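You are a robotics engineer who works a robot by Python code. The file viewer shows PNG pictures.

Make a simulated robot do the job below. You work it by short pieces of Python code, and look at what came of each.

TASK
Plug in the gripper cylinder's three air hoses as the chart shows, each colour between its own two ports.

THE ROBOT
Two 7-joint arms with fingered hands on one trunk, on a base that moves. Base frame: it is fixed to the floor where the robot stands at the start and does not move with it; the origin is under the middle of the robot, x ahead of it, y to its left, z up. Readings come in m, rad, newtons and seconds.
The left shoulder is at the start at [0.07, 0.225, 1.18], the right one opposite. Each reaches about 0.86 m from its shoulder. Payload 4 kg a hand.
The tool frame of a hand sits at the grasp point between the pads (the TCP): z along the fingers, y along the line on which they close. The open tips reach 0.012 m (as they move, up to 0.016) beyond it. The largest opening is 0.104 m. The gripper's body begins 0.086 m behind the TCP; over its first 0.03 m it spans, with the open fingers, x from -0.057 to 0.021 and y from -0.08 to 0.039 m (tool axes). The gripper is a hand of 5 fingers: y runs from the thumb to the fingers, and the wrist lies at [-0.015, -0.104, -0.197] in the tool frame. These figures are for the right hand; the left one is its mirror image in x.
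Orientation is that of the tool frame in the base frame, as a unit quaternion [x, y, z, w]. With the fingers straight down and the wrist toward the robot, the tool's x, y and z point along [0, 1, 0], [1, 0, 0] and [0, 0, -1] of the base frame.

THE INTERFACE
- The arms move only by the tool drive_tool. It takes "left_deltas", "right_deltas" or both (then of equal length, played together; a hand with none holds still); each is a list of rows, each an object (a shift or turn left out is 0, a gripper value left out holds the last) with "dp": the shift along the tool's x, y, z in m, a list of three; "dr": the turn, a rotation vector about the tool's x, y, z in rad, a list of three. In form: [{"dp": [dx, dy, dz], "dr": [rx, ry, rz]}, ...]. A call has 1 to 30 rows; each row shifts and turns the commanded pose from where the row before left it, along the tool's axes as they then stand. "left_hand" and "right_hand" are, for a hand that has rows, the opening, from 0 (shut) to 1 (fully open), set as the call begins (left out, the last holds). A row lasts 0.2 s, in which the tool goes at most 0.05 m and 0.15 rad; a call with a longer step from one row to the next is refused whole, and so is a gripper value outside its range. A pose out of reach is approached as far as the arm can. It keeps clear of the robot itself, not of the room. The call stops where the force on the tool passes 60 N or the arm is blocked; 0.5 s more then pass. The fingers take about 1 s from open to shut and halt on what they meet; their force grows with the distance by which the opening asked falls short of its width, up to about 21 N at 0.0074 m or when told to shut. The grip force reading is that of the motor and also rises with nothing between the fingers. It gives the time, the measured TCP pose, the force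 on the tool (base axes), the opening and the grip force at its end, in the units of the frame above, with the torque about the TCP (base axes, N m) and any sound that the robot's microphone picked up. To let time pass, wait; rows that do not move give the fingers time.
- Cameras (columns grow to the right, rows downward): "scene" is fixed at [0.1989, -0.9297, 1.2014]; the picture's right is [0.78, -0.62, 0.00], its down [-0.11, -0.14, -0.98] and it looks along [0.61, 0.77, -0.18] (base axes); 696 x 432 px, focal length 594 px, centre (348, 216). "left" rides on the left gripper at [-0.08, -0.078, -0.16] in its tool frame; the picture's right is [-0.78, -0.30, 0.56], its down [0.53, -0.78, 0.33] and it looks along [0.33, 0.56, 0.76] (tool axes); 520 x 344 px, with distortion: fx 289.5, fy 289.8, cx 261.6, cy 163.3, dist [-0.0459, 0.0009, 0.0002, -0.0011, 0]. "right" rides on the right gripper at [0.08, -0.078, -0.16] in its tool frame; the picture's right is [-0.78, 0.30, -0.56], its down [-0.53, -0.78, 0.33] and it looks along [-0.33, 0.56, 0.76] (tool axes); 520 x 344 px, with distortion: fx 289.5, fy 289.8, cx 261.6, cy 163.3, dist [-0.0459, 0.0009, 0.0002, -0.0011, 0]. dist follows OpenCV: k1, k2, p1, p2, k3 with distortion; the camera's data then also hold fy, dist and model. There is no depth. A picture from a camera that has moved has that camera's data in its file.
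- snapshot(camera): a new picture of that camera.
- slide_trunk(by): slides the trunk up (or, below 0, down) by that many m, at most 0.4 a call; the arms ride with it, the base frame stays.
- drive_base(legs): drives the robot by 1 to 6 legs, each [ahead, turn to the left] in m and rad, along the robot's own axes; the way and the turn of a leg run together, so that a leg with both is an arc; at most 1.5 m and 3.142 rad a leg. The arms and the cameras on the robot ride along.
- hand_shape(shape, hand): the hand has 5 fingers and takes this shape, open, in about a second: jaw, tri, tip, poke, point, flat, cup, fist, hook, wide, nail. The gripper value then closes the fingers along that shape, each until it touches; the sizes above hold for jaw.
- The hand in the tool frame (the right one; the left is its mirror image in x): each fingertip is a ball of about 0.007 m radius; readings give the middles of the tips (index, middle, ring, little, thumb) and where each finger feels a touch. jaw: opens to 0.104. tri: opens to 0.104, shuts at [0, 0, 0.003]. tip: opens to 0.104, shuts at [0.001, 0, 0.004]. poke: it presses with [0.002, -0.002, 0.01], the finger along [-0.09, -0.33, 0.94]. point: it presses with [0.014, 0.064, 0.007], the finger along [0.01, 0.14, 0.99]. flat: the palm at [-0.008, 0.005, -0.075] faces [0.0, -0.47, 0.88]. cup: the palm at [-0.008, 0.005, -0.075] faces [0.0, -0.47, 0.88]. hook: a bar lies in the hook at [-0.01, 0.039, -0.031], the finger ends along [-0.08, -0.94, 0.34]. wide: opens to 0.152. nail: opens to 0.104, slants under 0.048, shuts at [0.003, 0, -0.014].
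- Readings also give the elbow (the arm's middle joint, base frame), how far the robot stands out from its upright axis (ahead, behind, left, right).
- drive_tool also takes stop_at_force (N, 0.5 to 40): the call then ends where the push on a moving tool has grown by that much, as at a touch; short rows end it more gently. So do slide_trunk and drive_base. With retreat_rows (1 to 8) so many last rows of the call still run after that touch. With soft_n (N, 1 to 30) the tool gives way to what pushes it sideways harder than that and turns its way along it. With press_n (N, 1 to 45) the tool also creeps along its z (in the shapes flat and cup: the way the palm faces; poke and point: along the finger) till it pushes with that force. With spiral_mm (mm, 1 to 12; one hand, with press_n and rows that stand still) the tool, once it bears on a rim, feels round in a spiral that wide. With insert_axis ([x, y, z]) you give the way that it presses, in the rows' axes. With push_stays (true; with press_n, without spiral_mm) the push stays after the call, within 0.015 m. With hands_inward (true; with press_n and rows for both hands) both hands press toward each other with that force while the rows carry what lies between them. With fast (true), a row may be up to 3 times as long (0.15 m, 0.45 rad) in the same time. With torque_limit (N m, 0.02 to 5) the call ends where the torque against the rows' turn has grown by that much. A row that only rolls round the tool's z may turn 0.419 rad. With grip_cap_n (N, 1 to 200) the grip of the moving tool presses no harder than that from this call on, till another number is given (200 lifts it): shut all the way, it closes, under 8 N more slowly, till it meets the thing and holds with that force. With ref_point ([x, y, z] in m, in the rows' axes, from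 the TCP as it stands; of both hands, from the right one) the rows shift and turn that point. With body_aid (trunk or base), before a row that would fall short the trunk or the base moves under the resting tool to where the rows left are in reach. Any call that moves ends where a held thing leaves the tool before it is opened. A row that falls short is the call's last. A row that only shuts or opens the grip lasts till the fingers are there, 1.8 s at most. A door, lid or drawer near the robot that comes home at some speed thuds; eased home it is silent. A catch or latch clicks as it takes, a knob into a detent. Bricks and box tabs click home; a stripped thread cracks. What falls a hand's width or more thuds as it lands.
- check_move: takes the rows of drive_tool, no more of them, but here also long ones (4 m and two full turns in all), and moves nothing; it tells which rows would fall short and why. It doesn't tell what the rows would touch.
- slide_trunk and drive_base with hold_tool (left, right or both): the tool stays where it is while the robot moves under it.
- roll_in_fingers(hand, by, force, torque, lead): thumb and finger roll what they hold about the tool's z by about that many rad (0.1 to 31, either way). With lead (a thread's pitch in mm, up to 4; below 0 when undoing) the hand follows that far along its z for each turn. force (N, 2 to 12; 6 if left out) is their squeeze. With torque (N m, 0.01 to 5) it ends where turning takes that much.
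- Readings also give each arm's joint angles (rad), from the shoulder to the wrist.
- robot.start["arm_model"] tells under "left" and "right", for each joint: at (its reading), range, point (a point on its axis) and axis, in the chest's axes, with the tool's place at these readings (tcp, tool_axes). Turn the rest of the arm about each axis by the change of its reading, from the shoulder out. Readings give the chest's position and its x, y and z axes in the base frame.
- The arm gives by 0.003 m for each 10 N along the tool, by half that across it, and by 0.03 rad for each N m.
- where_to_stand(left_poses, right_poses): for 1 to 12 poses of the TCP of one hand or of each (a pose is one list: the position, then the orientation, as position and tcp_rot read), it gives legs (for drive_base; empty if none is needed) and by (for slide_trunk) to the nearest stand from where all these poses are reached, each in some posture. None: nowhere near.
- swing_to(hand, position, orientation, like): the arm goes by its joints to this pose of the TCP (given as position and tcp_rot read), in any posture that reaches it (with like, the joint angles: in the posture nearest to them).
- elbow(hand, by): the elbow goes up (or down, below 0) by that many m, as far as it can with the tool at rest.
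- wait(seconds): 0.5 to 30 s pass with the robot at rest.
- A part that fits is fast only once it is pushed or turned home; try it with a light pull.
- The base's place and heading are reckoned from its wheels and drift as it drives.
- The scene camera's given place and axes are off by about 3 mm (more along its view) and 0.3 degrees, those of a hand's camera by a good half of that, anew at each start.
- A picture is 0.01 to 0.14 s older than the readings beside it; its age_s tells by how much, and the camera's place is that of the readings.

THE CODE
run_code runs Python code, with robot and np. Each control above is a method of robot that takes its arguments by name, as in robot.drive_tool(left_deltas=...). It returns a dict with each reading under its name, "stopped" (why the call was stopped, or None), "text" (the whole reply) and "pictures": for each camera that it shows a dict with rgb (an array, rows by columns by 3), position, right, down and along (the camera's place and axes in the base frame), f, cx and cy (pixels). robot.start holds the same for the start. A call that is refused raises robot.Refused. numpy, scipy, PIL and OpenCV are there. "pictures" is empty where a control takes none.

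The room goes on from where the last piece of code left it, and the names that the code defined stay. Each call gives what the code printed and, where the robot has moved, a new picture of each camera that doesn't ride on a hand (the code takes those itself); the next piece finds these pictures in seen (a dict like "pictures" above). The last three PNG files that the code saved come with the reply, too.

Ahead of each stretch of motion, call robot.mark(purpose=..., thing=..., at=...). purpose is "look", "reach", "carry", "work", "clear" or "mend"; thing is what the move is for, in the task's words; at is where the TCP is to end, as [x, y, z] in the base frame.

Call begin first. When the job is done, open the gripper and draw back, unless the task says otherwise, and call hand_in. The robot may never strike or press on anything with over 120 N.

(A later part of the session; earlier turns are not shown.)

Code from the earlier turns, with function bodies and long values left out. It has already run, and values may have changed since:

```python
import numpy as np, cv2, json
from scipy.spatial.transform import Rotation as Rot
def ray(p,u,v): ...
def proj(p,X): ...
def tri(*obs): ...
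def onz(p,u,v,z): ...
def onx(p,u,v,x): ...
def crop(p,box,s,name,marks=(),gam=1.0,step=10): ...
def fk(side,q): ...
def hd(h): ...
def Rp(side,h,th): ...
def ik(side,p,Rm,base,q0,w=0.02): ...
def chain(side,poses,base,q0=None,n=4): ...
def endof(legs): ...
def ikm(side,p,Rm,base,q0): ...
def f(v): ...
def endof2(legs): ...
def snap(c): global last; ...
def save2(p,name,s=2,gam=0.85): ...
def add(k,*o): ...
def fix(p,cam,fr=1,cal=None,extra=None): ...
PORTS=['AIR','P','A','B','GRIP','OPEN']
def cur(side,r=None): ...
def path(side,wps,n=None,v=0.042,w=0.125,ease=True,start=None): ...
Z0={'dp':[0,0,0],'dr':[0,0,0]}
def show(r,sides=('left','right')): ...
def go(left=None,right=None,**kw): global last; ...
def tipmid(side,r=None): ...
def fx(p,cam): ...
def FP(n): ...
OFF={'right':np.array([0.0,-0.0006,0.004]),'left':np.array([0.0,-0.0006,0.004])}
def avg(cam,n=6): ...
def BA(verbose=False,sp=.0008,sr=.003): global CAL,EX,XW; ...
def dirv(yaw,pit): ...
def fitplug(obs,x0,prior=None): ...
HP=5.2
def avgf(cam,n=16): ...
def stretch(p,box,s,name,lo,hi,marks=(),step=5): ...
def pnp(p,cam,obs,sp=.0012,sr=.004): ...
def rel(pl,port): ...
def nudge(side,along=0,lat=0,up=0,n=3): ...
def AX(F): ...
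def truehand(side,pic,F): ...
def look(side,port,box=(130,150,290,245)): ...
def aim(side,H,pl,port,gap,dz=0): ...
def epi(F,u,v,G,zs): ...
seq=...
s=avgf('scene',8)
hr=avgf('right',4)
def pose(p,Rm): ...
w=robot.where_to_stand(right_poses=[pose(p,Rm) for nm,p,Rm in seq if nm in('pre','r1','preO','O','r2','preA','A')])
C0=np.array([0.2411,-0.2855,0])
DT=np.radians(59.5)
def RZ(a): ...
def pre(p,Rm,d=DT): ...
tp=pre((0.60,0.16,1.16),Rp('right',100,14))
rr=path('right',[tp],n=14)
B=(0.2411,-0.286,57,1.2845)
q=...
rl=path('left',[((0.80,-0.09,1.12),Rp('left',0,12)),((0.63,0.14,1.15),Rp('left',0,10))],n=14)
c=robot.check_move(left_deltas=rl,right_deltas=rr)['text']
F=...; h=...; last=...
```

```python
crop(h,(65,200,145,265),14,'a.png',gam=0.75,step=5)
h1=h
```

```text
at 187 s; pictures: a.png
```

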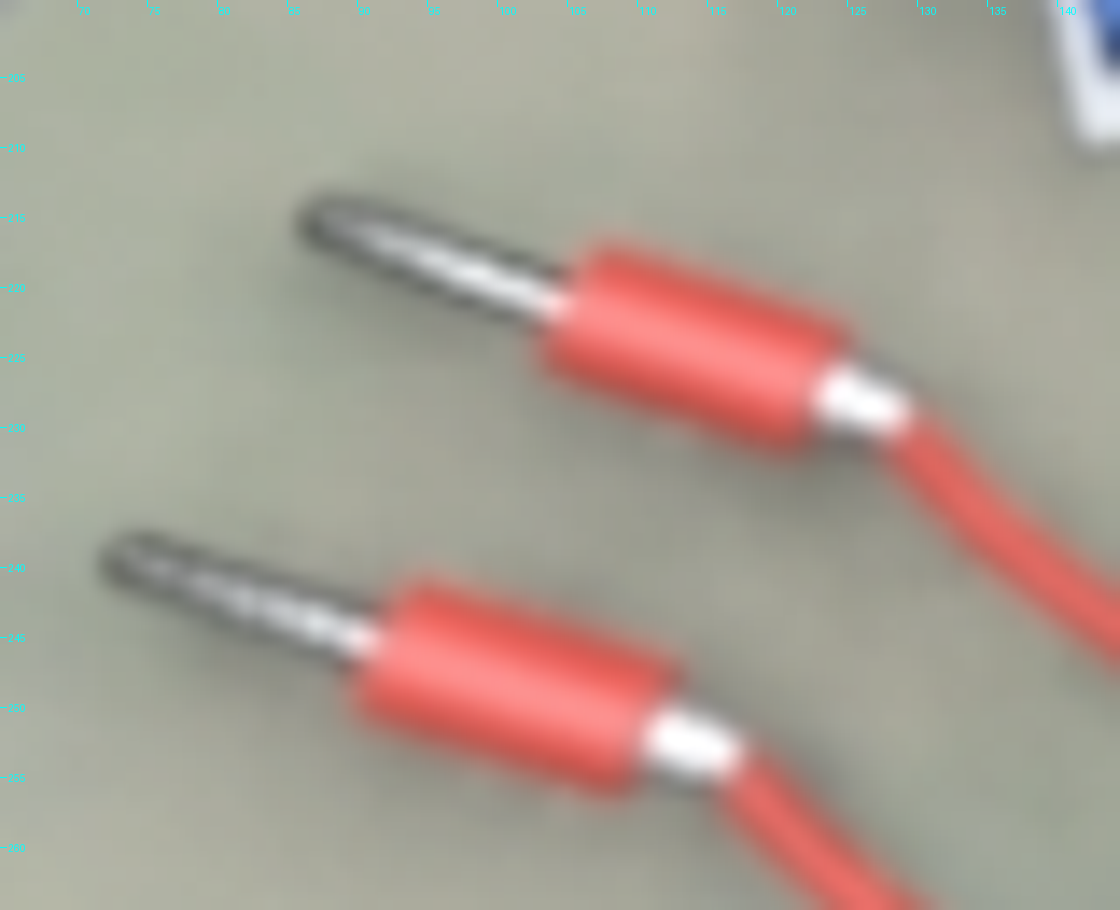

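```python
def cp(x,y,box,s): return (box[0]+x/s-.5,box[1]+y/s-.5)
bx=(65,200,145,265)
T=[onz(F,*cp(x,y,bx,14),0.8575) for x,y in [(297,213),(565,305),(823,392),(100,556),(378,642),(655,732)]]
print(np.round(T,4));d=T[0]-T[2];hy=np.degrees(np.arctan2(d[1],d[0]));print(hy,np.linalg.norm(d))
pin=T[2]+0.0095*d/np.linalg.norm(d);print(pin)
Rg=Rp('right',hy,14);pg=pin-Rg@OFF['right'];pg[2]=0.862
pp=pg+[0.003,-0.008,0.042]
rows=path('right',[(pp+[0,-0.012,0.05],Rg),(pp,Rg)])
c=robot.check_move(right_deltas=rows+path('right',[(pg,Rg)],start=(pp,Rg)))['text'];print(len(rows),c[:200])
if c.startswith('every'):
    robot.mark(purpose="reach",thing="red hose's far plug",at=list(map(float,pg)))
    r=go(right=rows)
    h=avgf('right',4);F=fx(h,'right');s=avgf('scene',8)
    crop(h,(0,0,520,344),2,'a.png',gam=0.75,step=20)
    crop(h,(130,150,290,290),7,'b.png',gam=0.75,step=5,marks=[proj(F,t) for t in T])
    crop(s,(95,225,165,285),16,'c.png',gam=0.7,step=5)
```

```text
[[0.5975 0.3368 0.8575]
 [0.6047 0.3085 0.8575]
 [0.6119 0.2809 0.8575]
 [0.5597 0.327  0.8575]
 [0.5672 0.2995 0.8575]
 [0.5744 0.2713 0.8575]]
104.37009765362608 0.05767026797495089
[0.6095 0.2901 0.8575]
9 every row is in reach
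right fingertips at the last pose, as now bent (base frame): [[0.63, 0.295, 0.857], [0.612, 0.269, 0.905], [0.613, 0.251, 0.908], [0.616, 0.238, 0.912], [0.592, 0.284, 0.858]]
t 189.6 stopped None
right p [0.6151, 0.281, 0.9036] F [-0.6, 0.1, 0.3] T [-0.01, -0.01, -0.03] open 0.0228 grip 0.2 
  q [1.325, -0.002, -1.841, 0.963, -2.356, 1.206, -1.059] tips [0.0, 0.0202, 0.0045] [-0.0011, -0.0207, 0.0032]
  >> right joints allow a turn about the tool's z of: [0.524, -2.269]
at 190 s; pictures: scene, a.png, b.png, c.png
```

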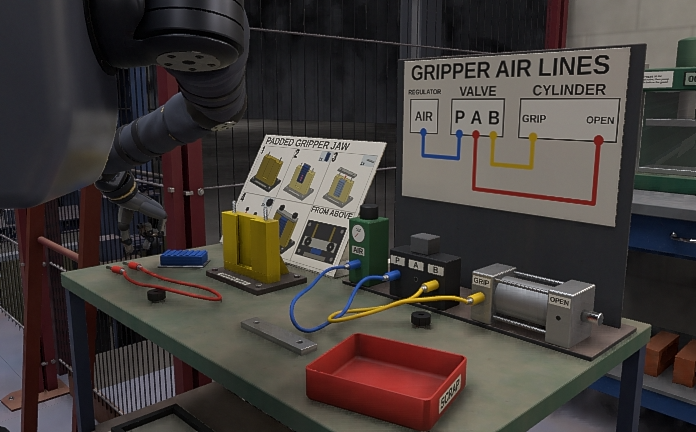

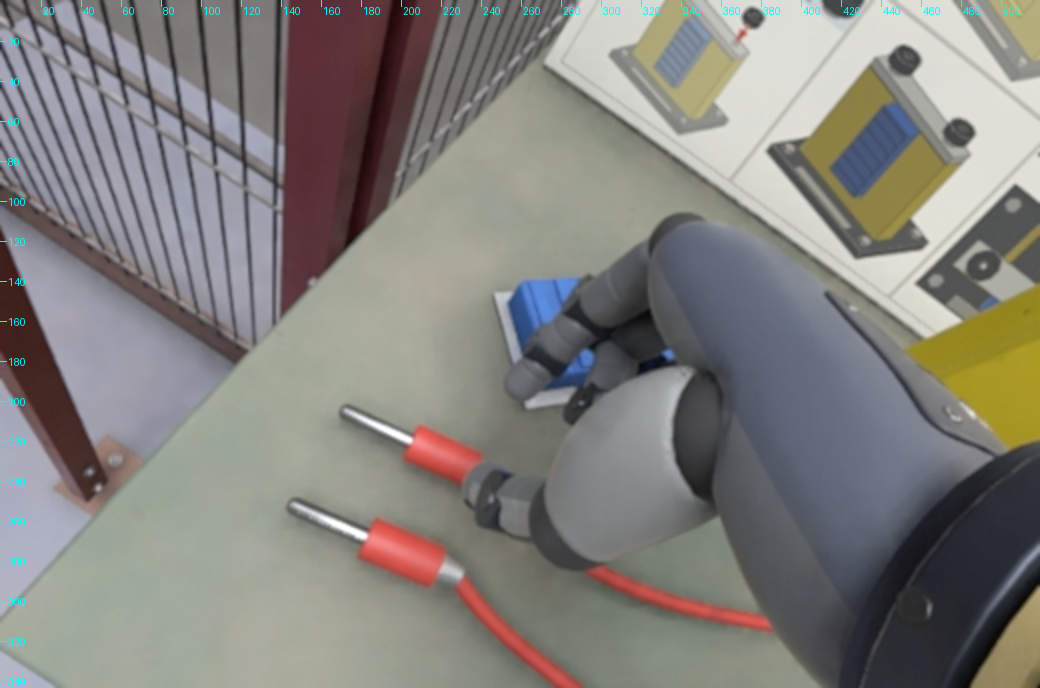

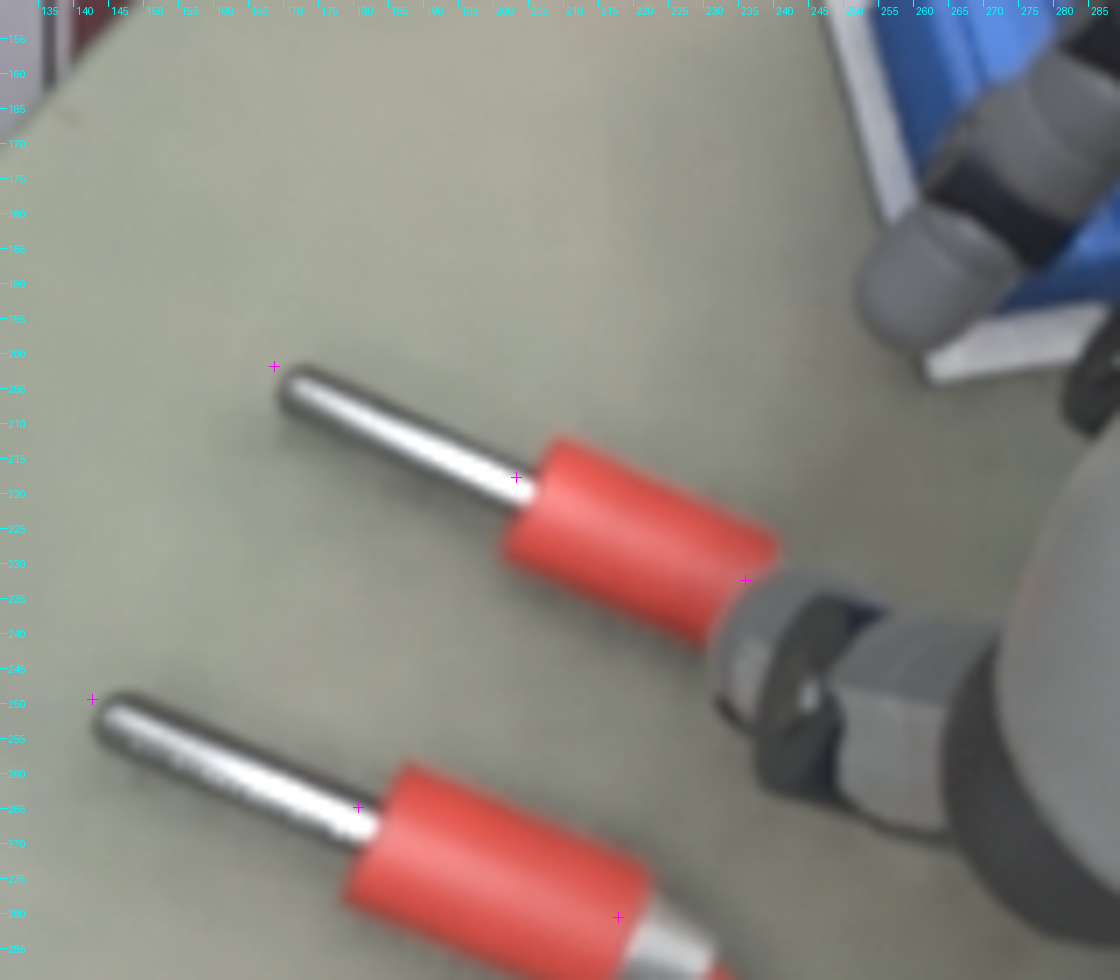

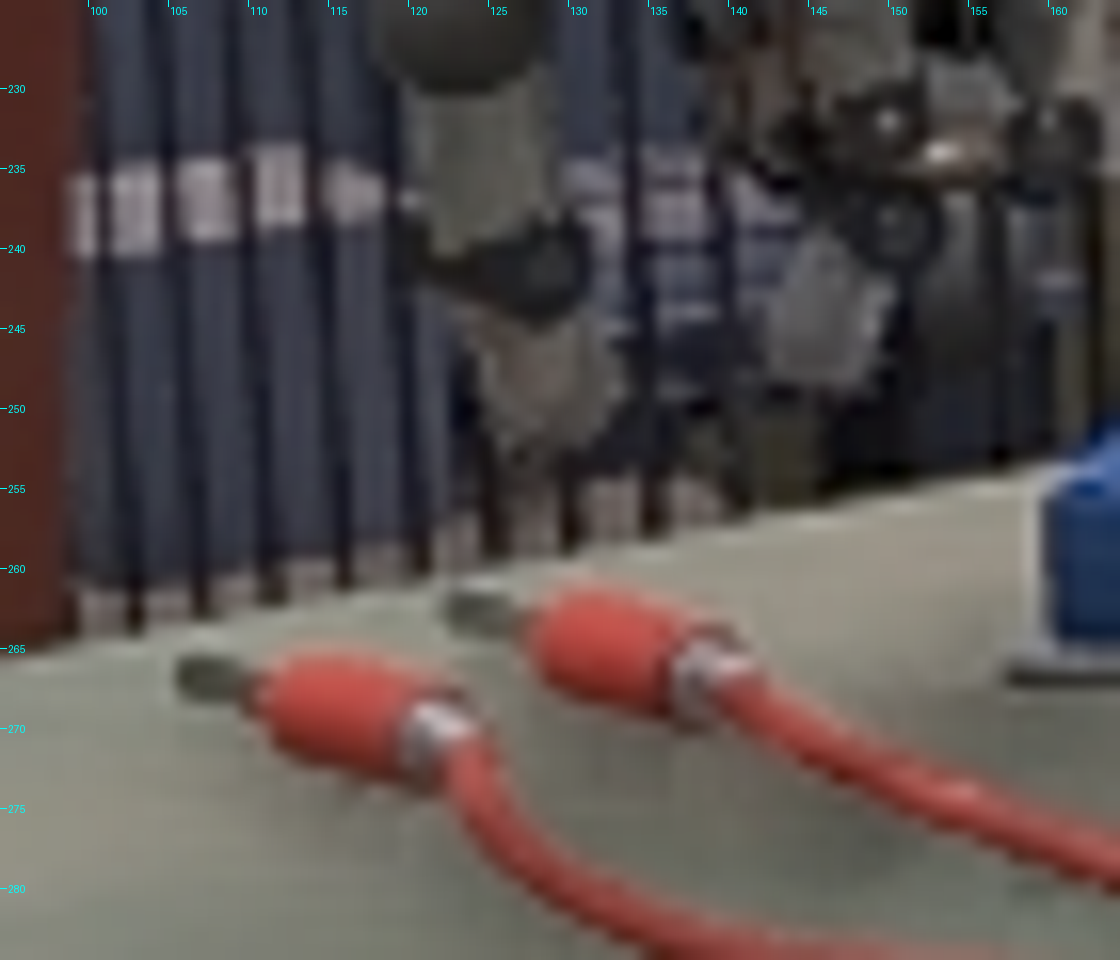

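```python
bx=(130,150,290,290)
T=[onz(F,*cp(x,y,bx,7),0.8575) for x,y in [(280,377),(530,495),(752,603),(97,706),(375,830),(622,936)]]
print(np.round(T,4));d=T[0]-T[2];hy=np.degrees(np.arctan2(d[1],d[0]));print(hy,np.linalg.norm(d))
pin=T[1]-0.0185*d/np.linalg.norm(d);print(pin)
Rg=Rp('right',hy,13);pg=pin-Rg@OFF['right'];pg[2]=0.868
robot.mark(purpose="reach",thing="red hose's far plug",at=[float(pg[0]),float(pg[1]),0.862])
r=go(right=path('right',[(pg+[0,0,0.012],Rg),(pg,Rg)],n=4))
print(pg)
h=avgf('right',4);F=fx(h,'right');s=avgf('scene',8)
crop(h,(130,150,290,290),7,'b.png',gam=0.75,step=5,marks=[proj(F,t) for t in T])
crop(s,(95,225,165,285),16,'c.png',gam=0.7,step=5)
```

```text
[[0.597  0.3355 0.8575]
 [0.6041 0.306  0.8575]
 [0.6102 0.2788 0.8575]
 [0.5595 0.3262 0.8575]
 [0.5665 0.2968 0.8575]
 [0.5732 0.2699 0.8575]]
103.08659330100073 0.058184440427760234
[0.6083 0.288  0.8575]
t 190.8 stopped None
right p [0.6076, 0.2856, 0.8678] F [-0.6, 0.3, 0.0] T [0.02, -0.01, -0.04] open 0.0228 grip 0.1 
  q [1.194, -0.075, -1.724, 0.798, -2.489, 1.185, -1.11] tips [0.0, 0.0202, 0.0045] [-0.0011, -0.0207, 0.0032]
  >> right joints allow a turn about the tool's z of: [0.349, -2.094]
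[0.6093 0.2866 0.868 ]
at 191 s; pictures: scene, b.png, c.png
```

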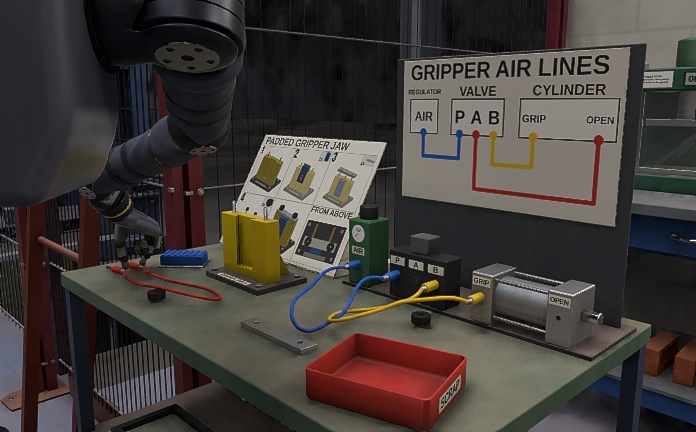

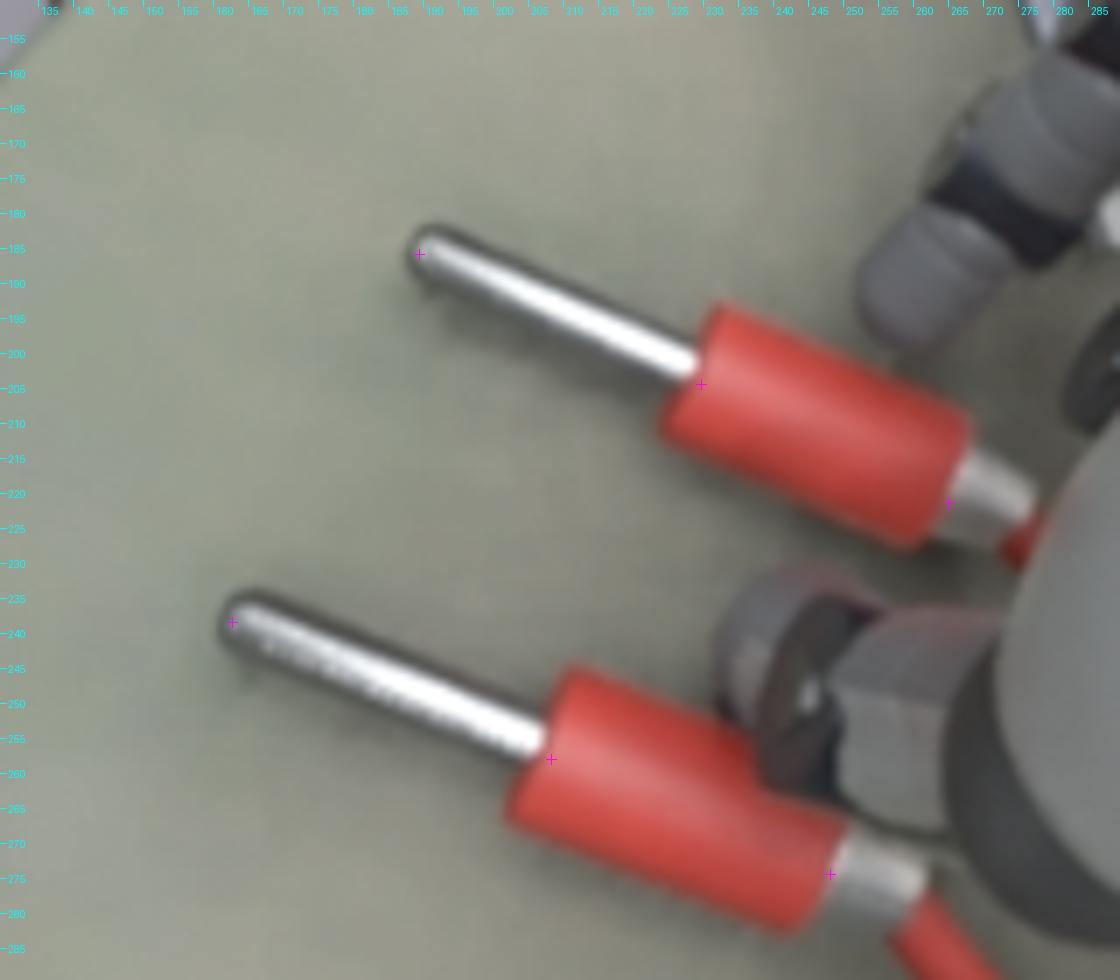

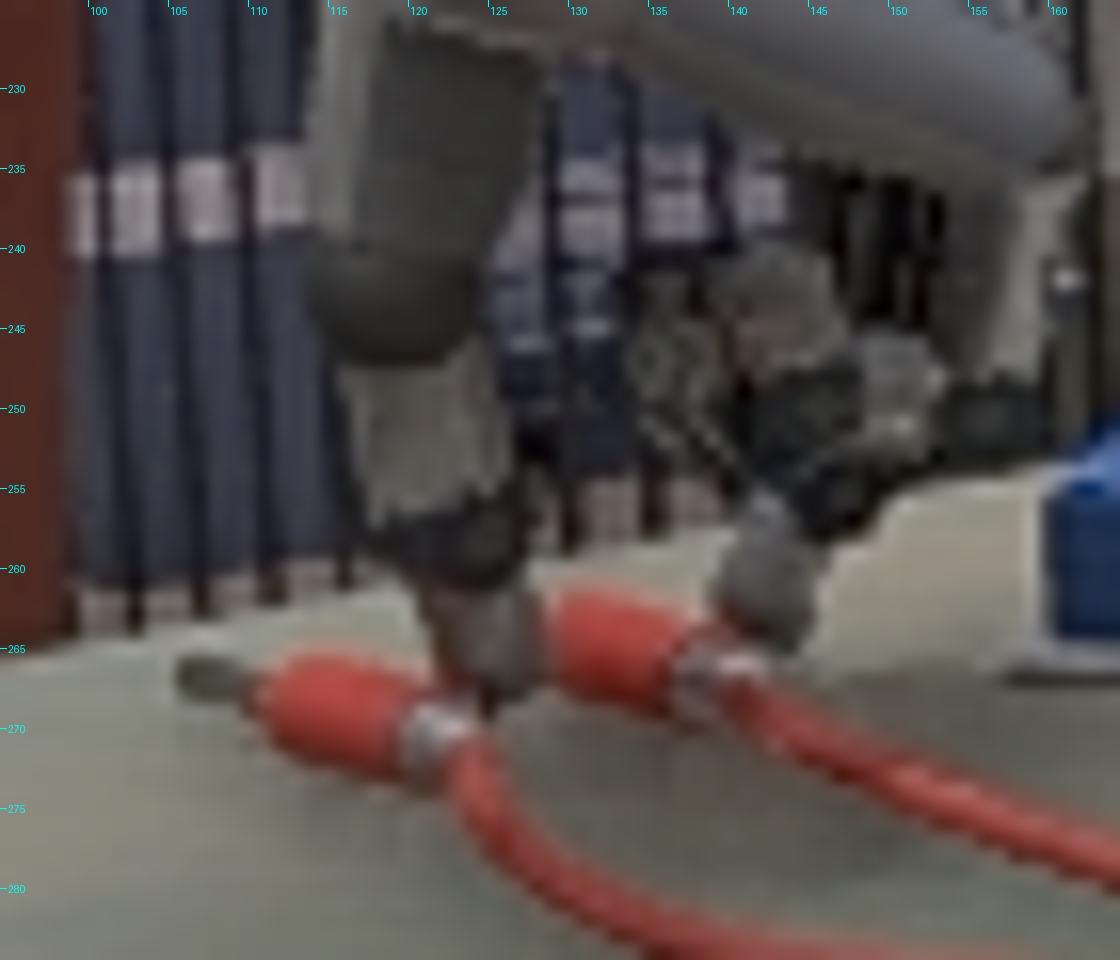

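```python
T=[onz(F,*cp(x,y,bx,7),0.8575) for x,y in [(408,243),(690,365),(944,486)]]
d=T[0]-T[2];d/=np.linalg.norm(d);pin=T[1]-0.0185*d
p0,R0=cur('right');e=pin-(p0+R0@OFF['right']);print(e,np.degrees(np.arctan2(d[1],d[0])),np.linalg.norm(T[0]-T[2]))
e[2]=0
rows=path('right',[(p0+e+[0,0,-0.004],None)],n=1,ease=False)+path('right',[(p0+e+[0,0,-0.0095],None)],start=(p0+e+[0,0,-0.004],R0),n=4,ease=False)
r=go(right=rows,stop_at_force=2.2)
```

```text
[ 0.003   0.0031 -0.0076] 103.93000725876186 0.058580606136410446
t 192.2 stopped stopped in row 4 (right hand): the force on the tool changed by as much as was asked; the commanded pose now lies on the row's line, as far along as the tool got
right p [0.6116, 0.289, 0.8627] F [-0.2, 0.7, 0.8] T [0.0, -0.02, 0.0] open 0.0236 grip 0.1 
  q [1.187, -0.094, -1.726, 0.745, -2.487, 1.155, -1.127] tips [-0.0003, 0.0194, 0.0039] [0.0005, -0.02, 0.0031]
  >> right_touch: [[-0.0047, 0.0204, 0.0111], -, -, -, -]
  >> right joints allow a turn about the tool's z of: [0.349, -2.094]
  >> stopped in row 4 (right hand): the force on the tool changed by as much as was asked; the commanded pose now lies on the row's line, as far along as the tool got
at 192 s; pictures: scene
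```

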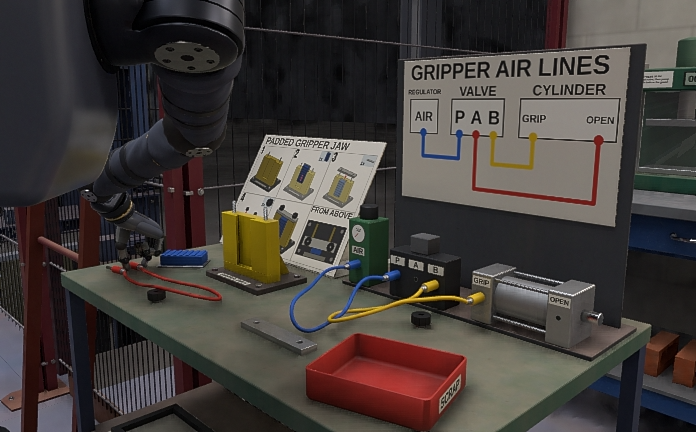

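```python
r=go(right=[Z0]*5,right_hand=0.0,grip_cap_n=11)
h=avgf('right',3)
crop(h,(130,150,290,290),7,'b.png',gam=0.75,step=5)
```

```text
t 193.7 stopped None
right p [0.6106, 0.2884, 0.8627] F [1.0, -0.6, 1.2] T [-0.01, -0.01, 0.0] open 0.0101 grip 10.7 
  q [1.185, -0.093, -1.728, 0.75, -2.487, 1.159, -1.124] tips [0.0021, 0.0115, 0.0042] [-0.0001, -0.0139, 0.0025]
  >> left_mean force: [0.01, 0.08, 0.03]
  >> right_mean force: [0.2, 0.2, 0.27]
  >> right_touch: [[0.0008, 0.0063, 0.0048], -, -, -, [0.0003, -0.0076, 0.0029]]
  >> right joints allow a turn about the tool's z of: [0.349, -2.094]
at 194 s; pictures: scene, b.png
```

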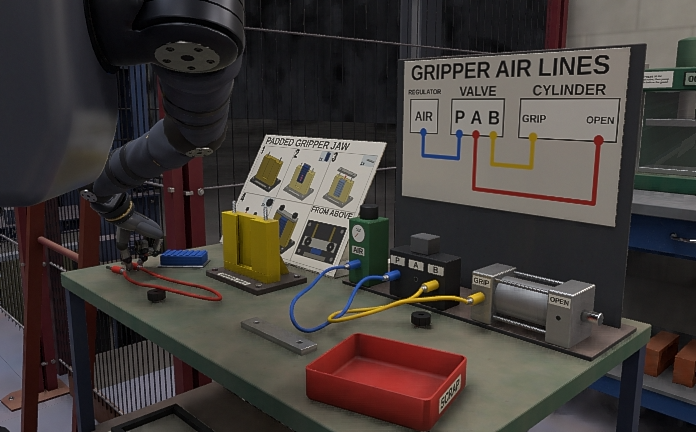

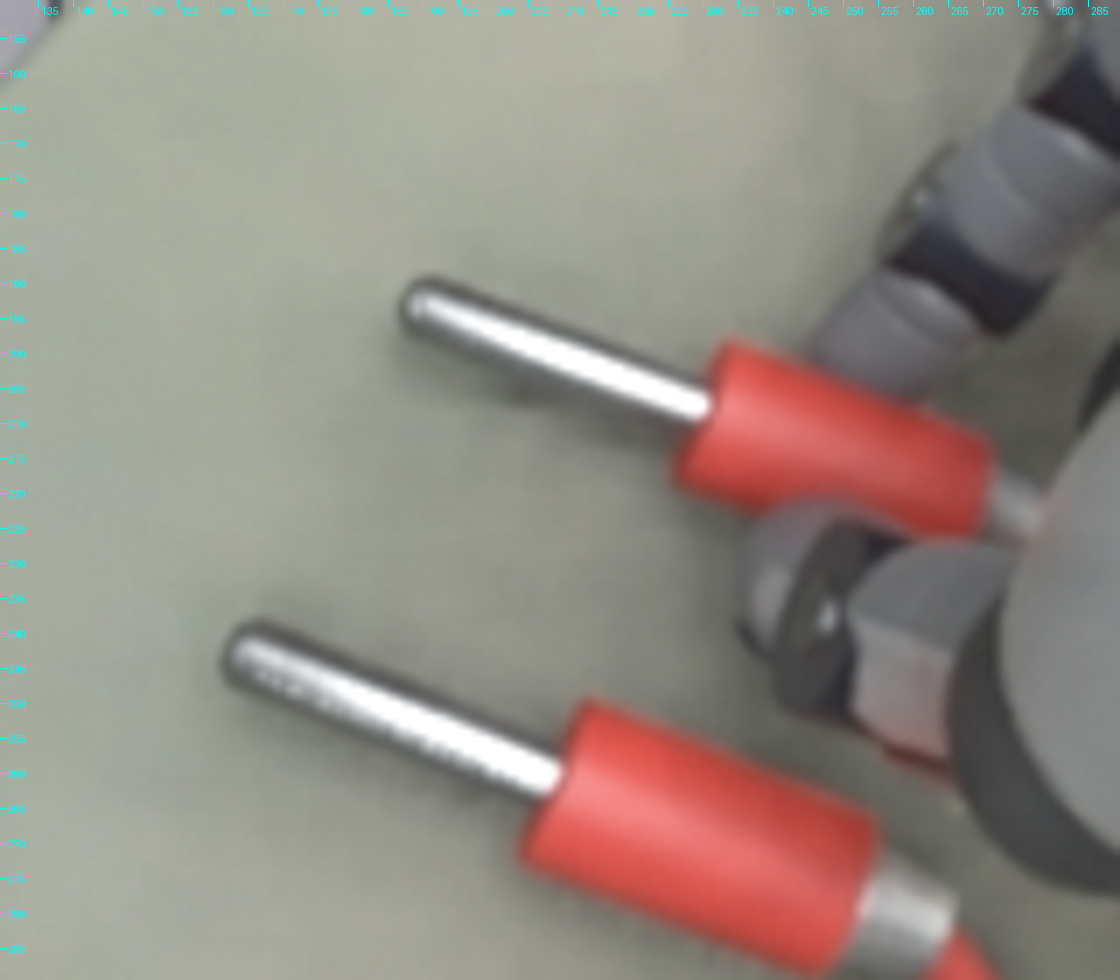

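```python
r=go(right=nudge('right',0,0,-1.4,1)+[Z0],right_hand=0.0,grip_cap_n=2.5)
r=go(right=[Z0]*2,right_hand=0.0,grip_cap_n=10)
p0,R0=cur('right')
for top,hh,tt in [((0.64,0.05,1.11),80,30),((0.645,0.07,1.10),85,28),((0.65,0.06,1.10),75,28)]:
    rows=path('right',[(p0+[0,-0.003,0.03],None),((0.62,0.225,0.99),Rp('right',100,24)),(top,Rp('right',hh,tt))],v=0.035)
    print(top,len(rows),robot.check_move(right_deltas=rows)['text'][:200])
```

```text
t 194.6 stopped None
right p [0.6104, 0.2884, 0.8627] F [-0.5, 0.1, 2.5] T [0.0, 0.01, 0.0] open 0.01 grip 3.2 
  q [1.185, -0.093, -1.728, 0.749, -2.487, 1.157, -1.124] tips [0.0011, 0.0108, 0.0034] [0.0003, -0.0136, 0.0038]
  >> right_touch: [[-0.001, 0.0078, 0.0069], -, -, -, [-0.0002, -0.0084, 0.0035]]
  >> right joints allow a turn about the tool's z of: [0.175, -2.094]
t 195.5 stopped None
right p [0.6106, 0.2882, 0.8625] F [0.5, -1.6, 1.3] T [0.03, 0.0, -0.02] open 0.0102 grip 9.8 
  q [1.185, -0.093, -1.728, 0.747, -2.487, 1.157, -1.124] tips [0.0016, 0.011, 0.004] [0.0012, -0.0134, 0.0035]
  >> left_mean force: [-0.17, -0.23, -0.12]
  >> right_mean force: [0.08, -0.42, 2.26]
  >> right_touch: [[0.0014, 0.0061, 0.0055], -, -, -, [0.0005, -0.0084, 0.004]]
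  >> right joints allow a turn about the tool's z of: [0.175, -2.094]
(0.64, 0.05, 1.11) 13 every row is in reach
right fingertips at the last pose, as now bent (base frame): [[0.651, 0.054, 1.106], [0.631, 0.017, 1.154], [0.625, 0.0, 1.152], [0.623, -0.013, 1.15], [0.627, 0.057, 1.106]]
(0.645, 0.07, 1.1) 12 every row is in reach
right fingertips at the last pose, as now bent (base frame): [[0.656, 0.075, 1.096], [0.639, 0.038, 1.146], [0.635, 0.02, 1.144], [0.633, 0.007, 1.143], [0.632, 0.076, 1.096]]
(0.65, 0.06, 1.1) 12 every row is in reach
right fingertips at the last pose, as now bent (base frame): [[0.661, 0.063, 1.096], [0.639, 0.03, 1.145], [0.631, 0.013, 1.144], [0.628, 0.0, 1.142], [0.638, 0.068, 1.096]]
at 196 s; pictures: scene
```

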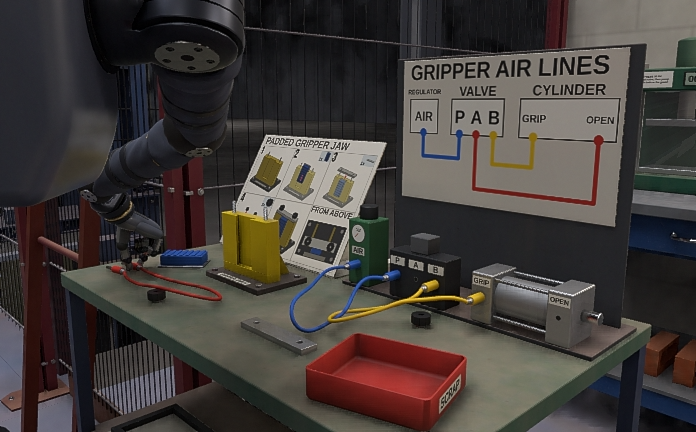

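```python
def offs(side,r=None):
    r=r or last;t=r.get(side+'_touch');f=r[side+'_fingertips']
    try: return 1e3*((t[0][2]+t[4][2])-(f[0][2]+f[4][2]))/2
    except Exception as e: print(t);return 9
robot.mark(purpose="carry",thing="red hose's first plug to port OPEN",at=[0.86,-0.503,0.903])
r=go(right=path('right',[(p0+[0,-0.003,0.025],None)],n=2,ease=False))
o=offs('right');print(o)
if o<0.75:
    r=go(right=path('right',[((0.62,0.225,0.99),Rp('right',100,24)),((0.64,0.05,1.11),Rp('right',78,30))],v=0.035));print(offs('right'))
h=avgf('right',2);crop(h,(0,0,520,344),2,'a.png',gam=0.75,step=20)
```

```text
t 196.4 stopped None
right p [0.6112, 0.2868, 0.8872] F [-0.4, 0.6, -0.6] T [0.03, 0.03, 0.04] open 0.0101 grip 10.0 
  q [1.23, -0.045, -1.717, 0.857, -2.471, 1.22, -1.114] tips [0.0016, 0.011, 0.004] [0.0012, -0.0134, 0.0035]
  >> right_touch: [[0.0013, 0.0062, 0.005], -, -, -, [0.001, -0.0071, 0.0036]]
  >> right joints allow a turn about the tool's z of: [0.349, -2.269]
0.5500000000000002
t 199.5 stopped None
right p [0.6383, 0.0506, 1.1079] F [-0.1, 0.7, 0.3] T [0.01, 0.03, 0.0] open 0.0102 grip 9.9 
  q [1.822, 0.564, -1.894, 2.222, -2.15, 1.805, -0.148] tips [0.0016, 0.011, 0.004] [0.002, -0.0127, 0.0031]
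  >> right_touch: [[0.0027, 0.006, 0.0056], -, -, -, [0.0017, -0.0076, 0.0046]]
  >> right joints allow a turn about the tool's z of: [3.84, -1.047]
1.5500000000000003
at 200 s; pictures: scene, a.png
```

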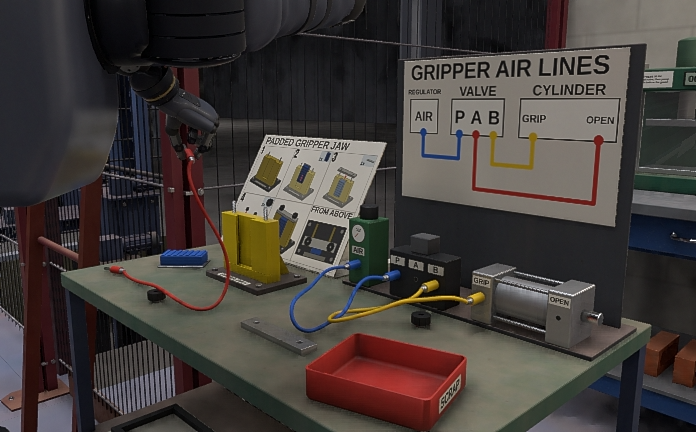

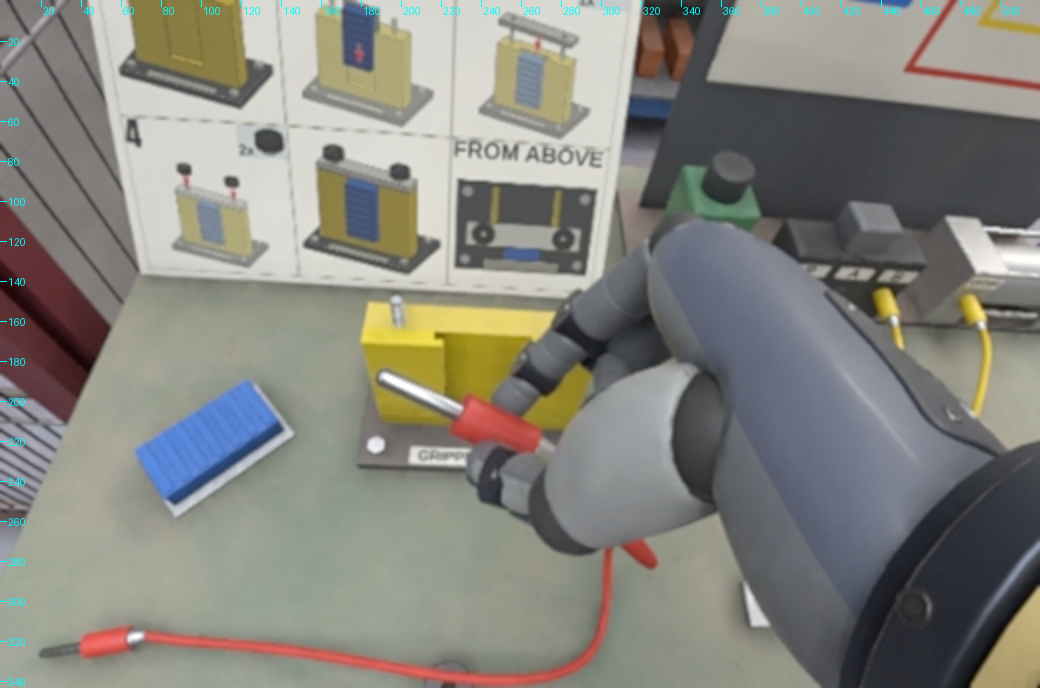

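```python
r=go(right=path('right',[((0.645,0.015,1.105),Rp('right',71,28))],n=1,ease=False),right_hand=0.0,grip_cap_n=4.5)
last=robot.drive_base(legs=[[0.0,-0.68]]);show(last,['right']);print(last['robot x, y, heading'],last['stopped'],offs('right'))
wps=[((0.80,-0.44,1.02),Rp('right',14,16)),((0.845,-0.505,0.915),Rp('right',HP,5))]
rows=path('right',wps)
if last['right_opening']>0.005:
    r=go(right=rows);print(offs('right'))
h=snap('right');crop(h,(0,0,520,344),2,'a.png',gam=0.75,step=20,marks=[proj(fx(h,'right'),XW[k]) for k in PORTS])
```

```text
t 200.4 stopped None
right p [0.6461, 0.0143, 1.1061] F [0.3, 0.3, -0.5] T [-0.01, 0.03, -0.05] open 0.0089 grip 4.7 
  q [1.895, 0.574, -1.967, 2.276, -2.023, 1.829, -0.014] tips [0.0014, 0.0106, 0.004] [0.0006, -0.0147, 0.0032]
  >> right_touch: [[0.0011, 0.0063, 0.0054], -, -, -, [0.0008, -0.0075, 0.004]]
  >> right joints allow a turn about the tool's z of: [3.84, -0.873]
t 203.3 stopped stopped in leg 1: the held thing left the tool; the commanded pose is now the measured one
right p [0.7404, -0.2253, 1.1048] F [-0.2, 0.0, 0.4] T [-0.03, 0.01, 0.02] open 0.0 grip 4.8 
  q [1.895, 0.578, -1.967, 2.279, -2.023, 1.829, -0.014] tips [0.0021, 0.0036, 0.004] [0.0007, -0.0073, 0.0029]
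  >> heard: thud
  >> stopped in leg 1: the held thing left the tool; the commanded pose is now the measured one
None
[0.2377, -0.2874, 0.464] stopped in leg 1: the held thing left the tool; the commanded pose is now the measured one 9
at 203 s; pictures: scene, a.png
```

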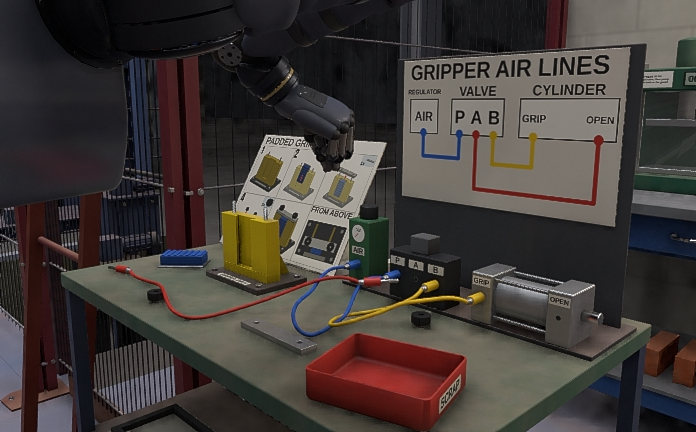

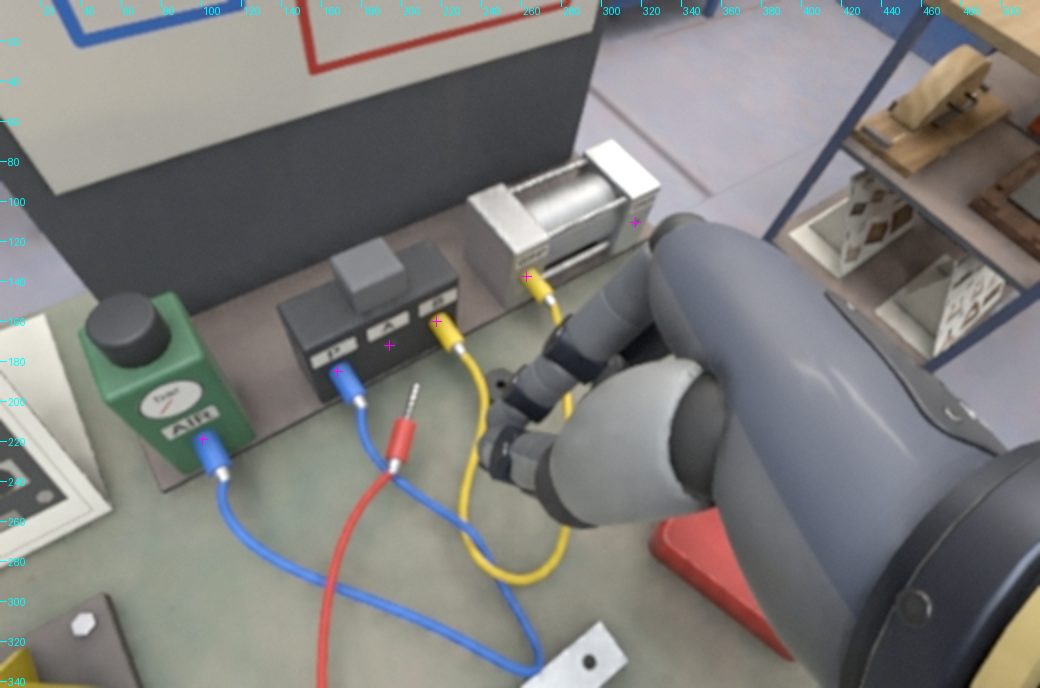

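```python
h=avgf('right',4);s=avgf('scene',8);F0=fx(h,'right')
crop(h,(150,130,290,270),8,'a.png',gam=0.75,step=5,marks=[proj(F0,XW[k]) for k in XW])
crop(s,(335,255,435,315),12,'b.png',gam=0.7,step=5)
crop(h,(0,90,340,344),4,'c.png',gam=0.75,step=10,marks=[proj(F0,XW[k]) for k in ('platecorner','jawbolt','barhole','OPEN','AIR','valveFL','cylc1','cylc2','cylc3','cylc4')])
print({k:np.round(proj(F0,XW[k]),1).tolist() for k in XW})
```

```text
{'AIR': [100.9, 219.2], 'P': [168.4, 185.2], 'A': [194.0, 172.3], 'B': [217.9, 160.4], 'GRIP': [262.9, 137.9], 'OPEN': [317.1, 110.9], 'y1tip': [120.3, 358.3], 'y1body': [150.4, 329.9], 'y2tip': [139.3, 385.6], 'y2body': [169.7, 355.7], 'nut1': [249.5, 192.5], 'nut2': [41.2, 613.0], 'r2tip': [-194.8, 711.5], 'r1tip': [-159.1, 616.0], 'barhole': [225.1, 390.1], 'b1collar': [310.5, 156.5], 'b2collar': [328.4, 168.8], 'platecorner': [80.7, 246.2], 'b1tip': [325.1, 137.1], 'b2tip': [342.6, 147.5], 'b1body': [314.7, 151.1], 'b2body': [332.4, 162.5], 'plateR': [327.8, 116.6], 'cylc1': [256.8, 127.3], 'cylc2': [329.1, 92.4], 'cylc3': [233.4, 99.0], 'cylc4': [304.9, 70.0], 'valveFL': [150.8, 175.7], 'jawbolt': [40.8, 312.2]}
at 203 s; pictures: a.png, b.png, c.png
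```

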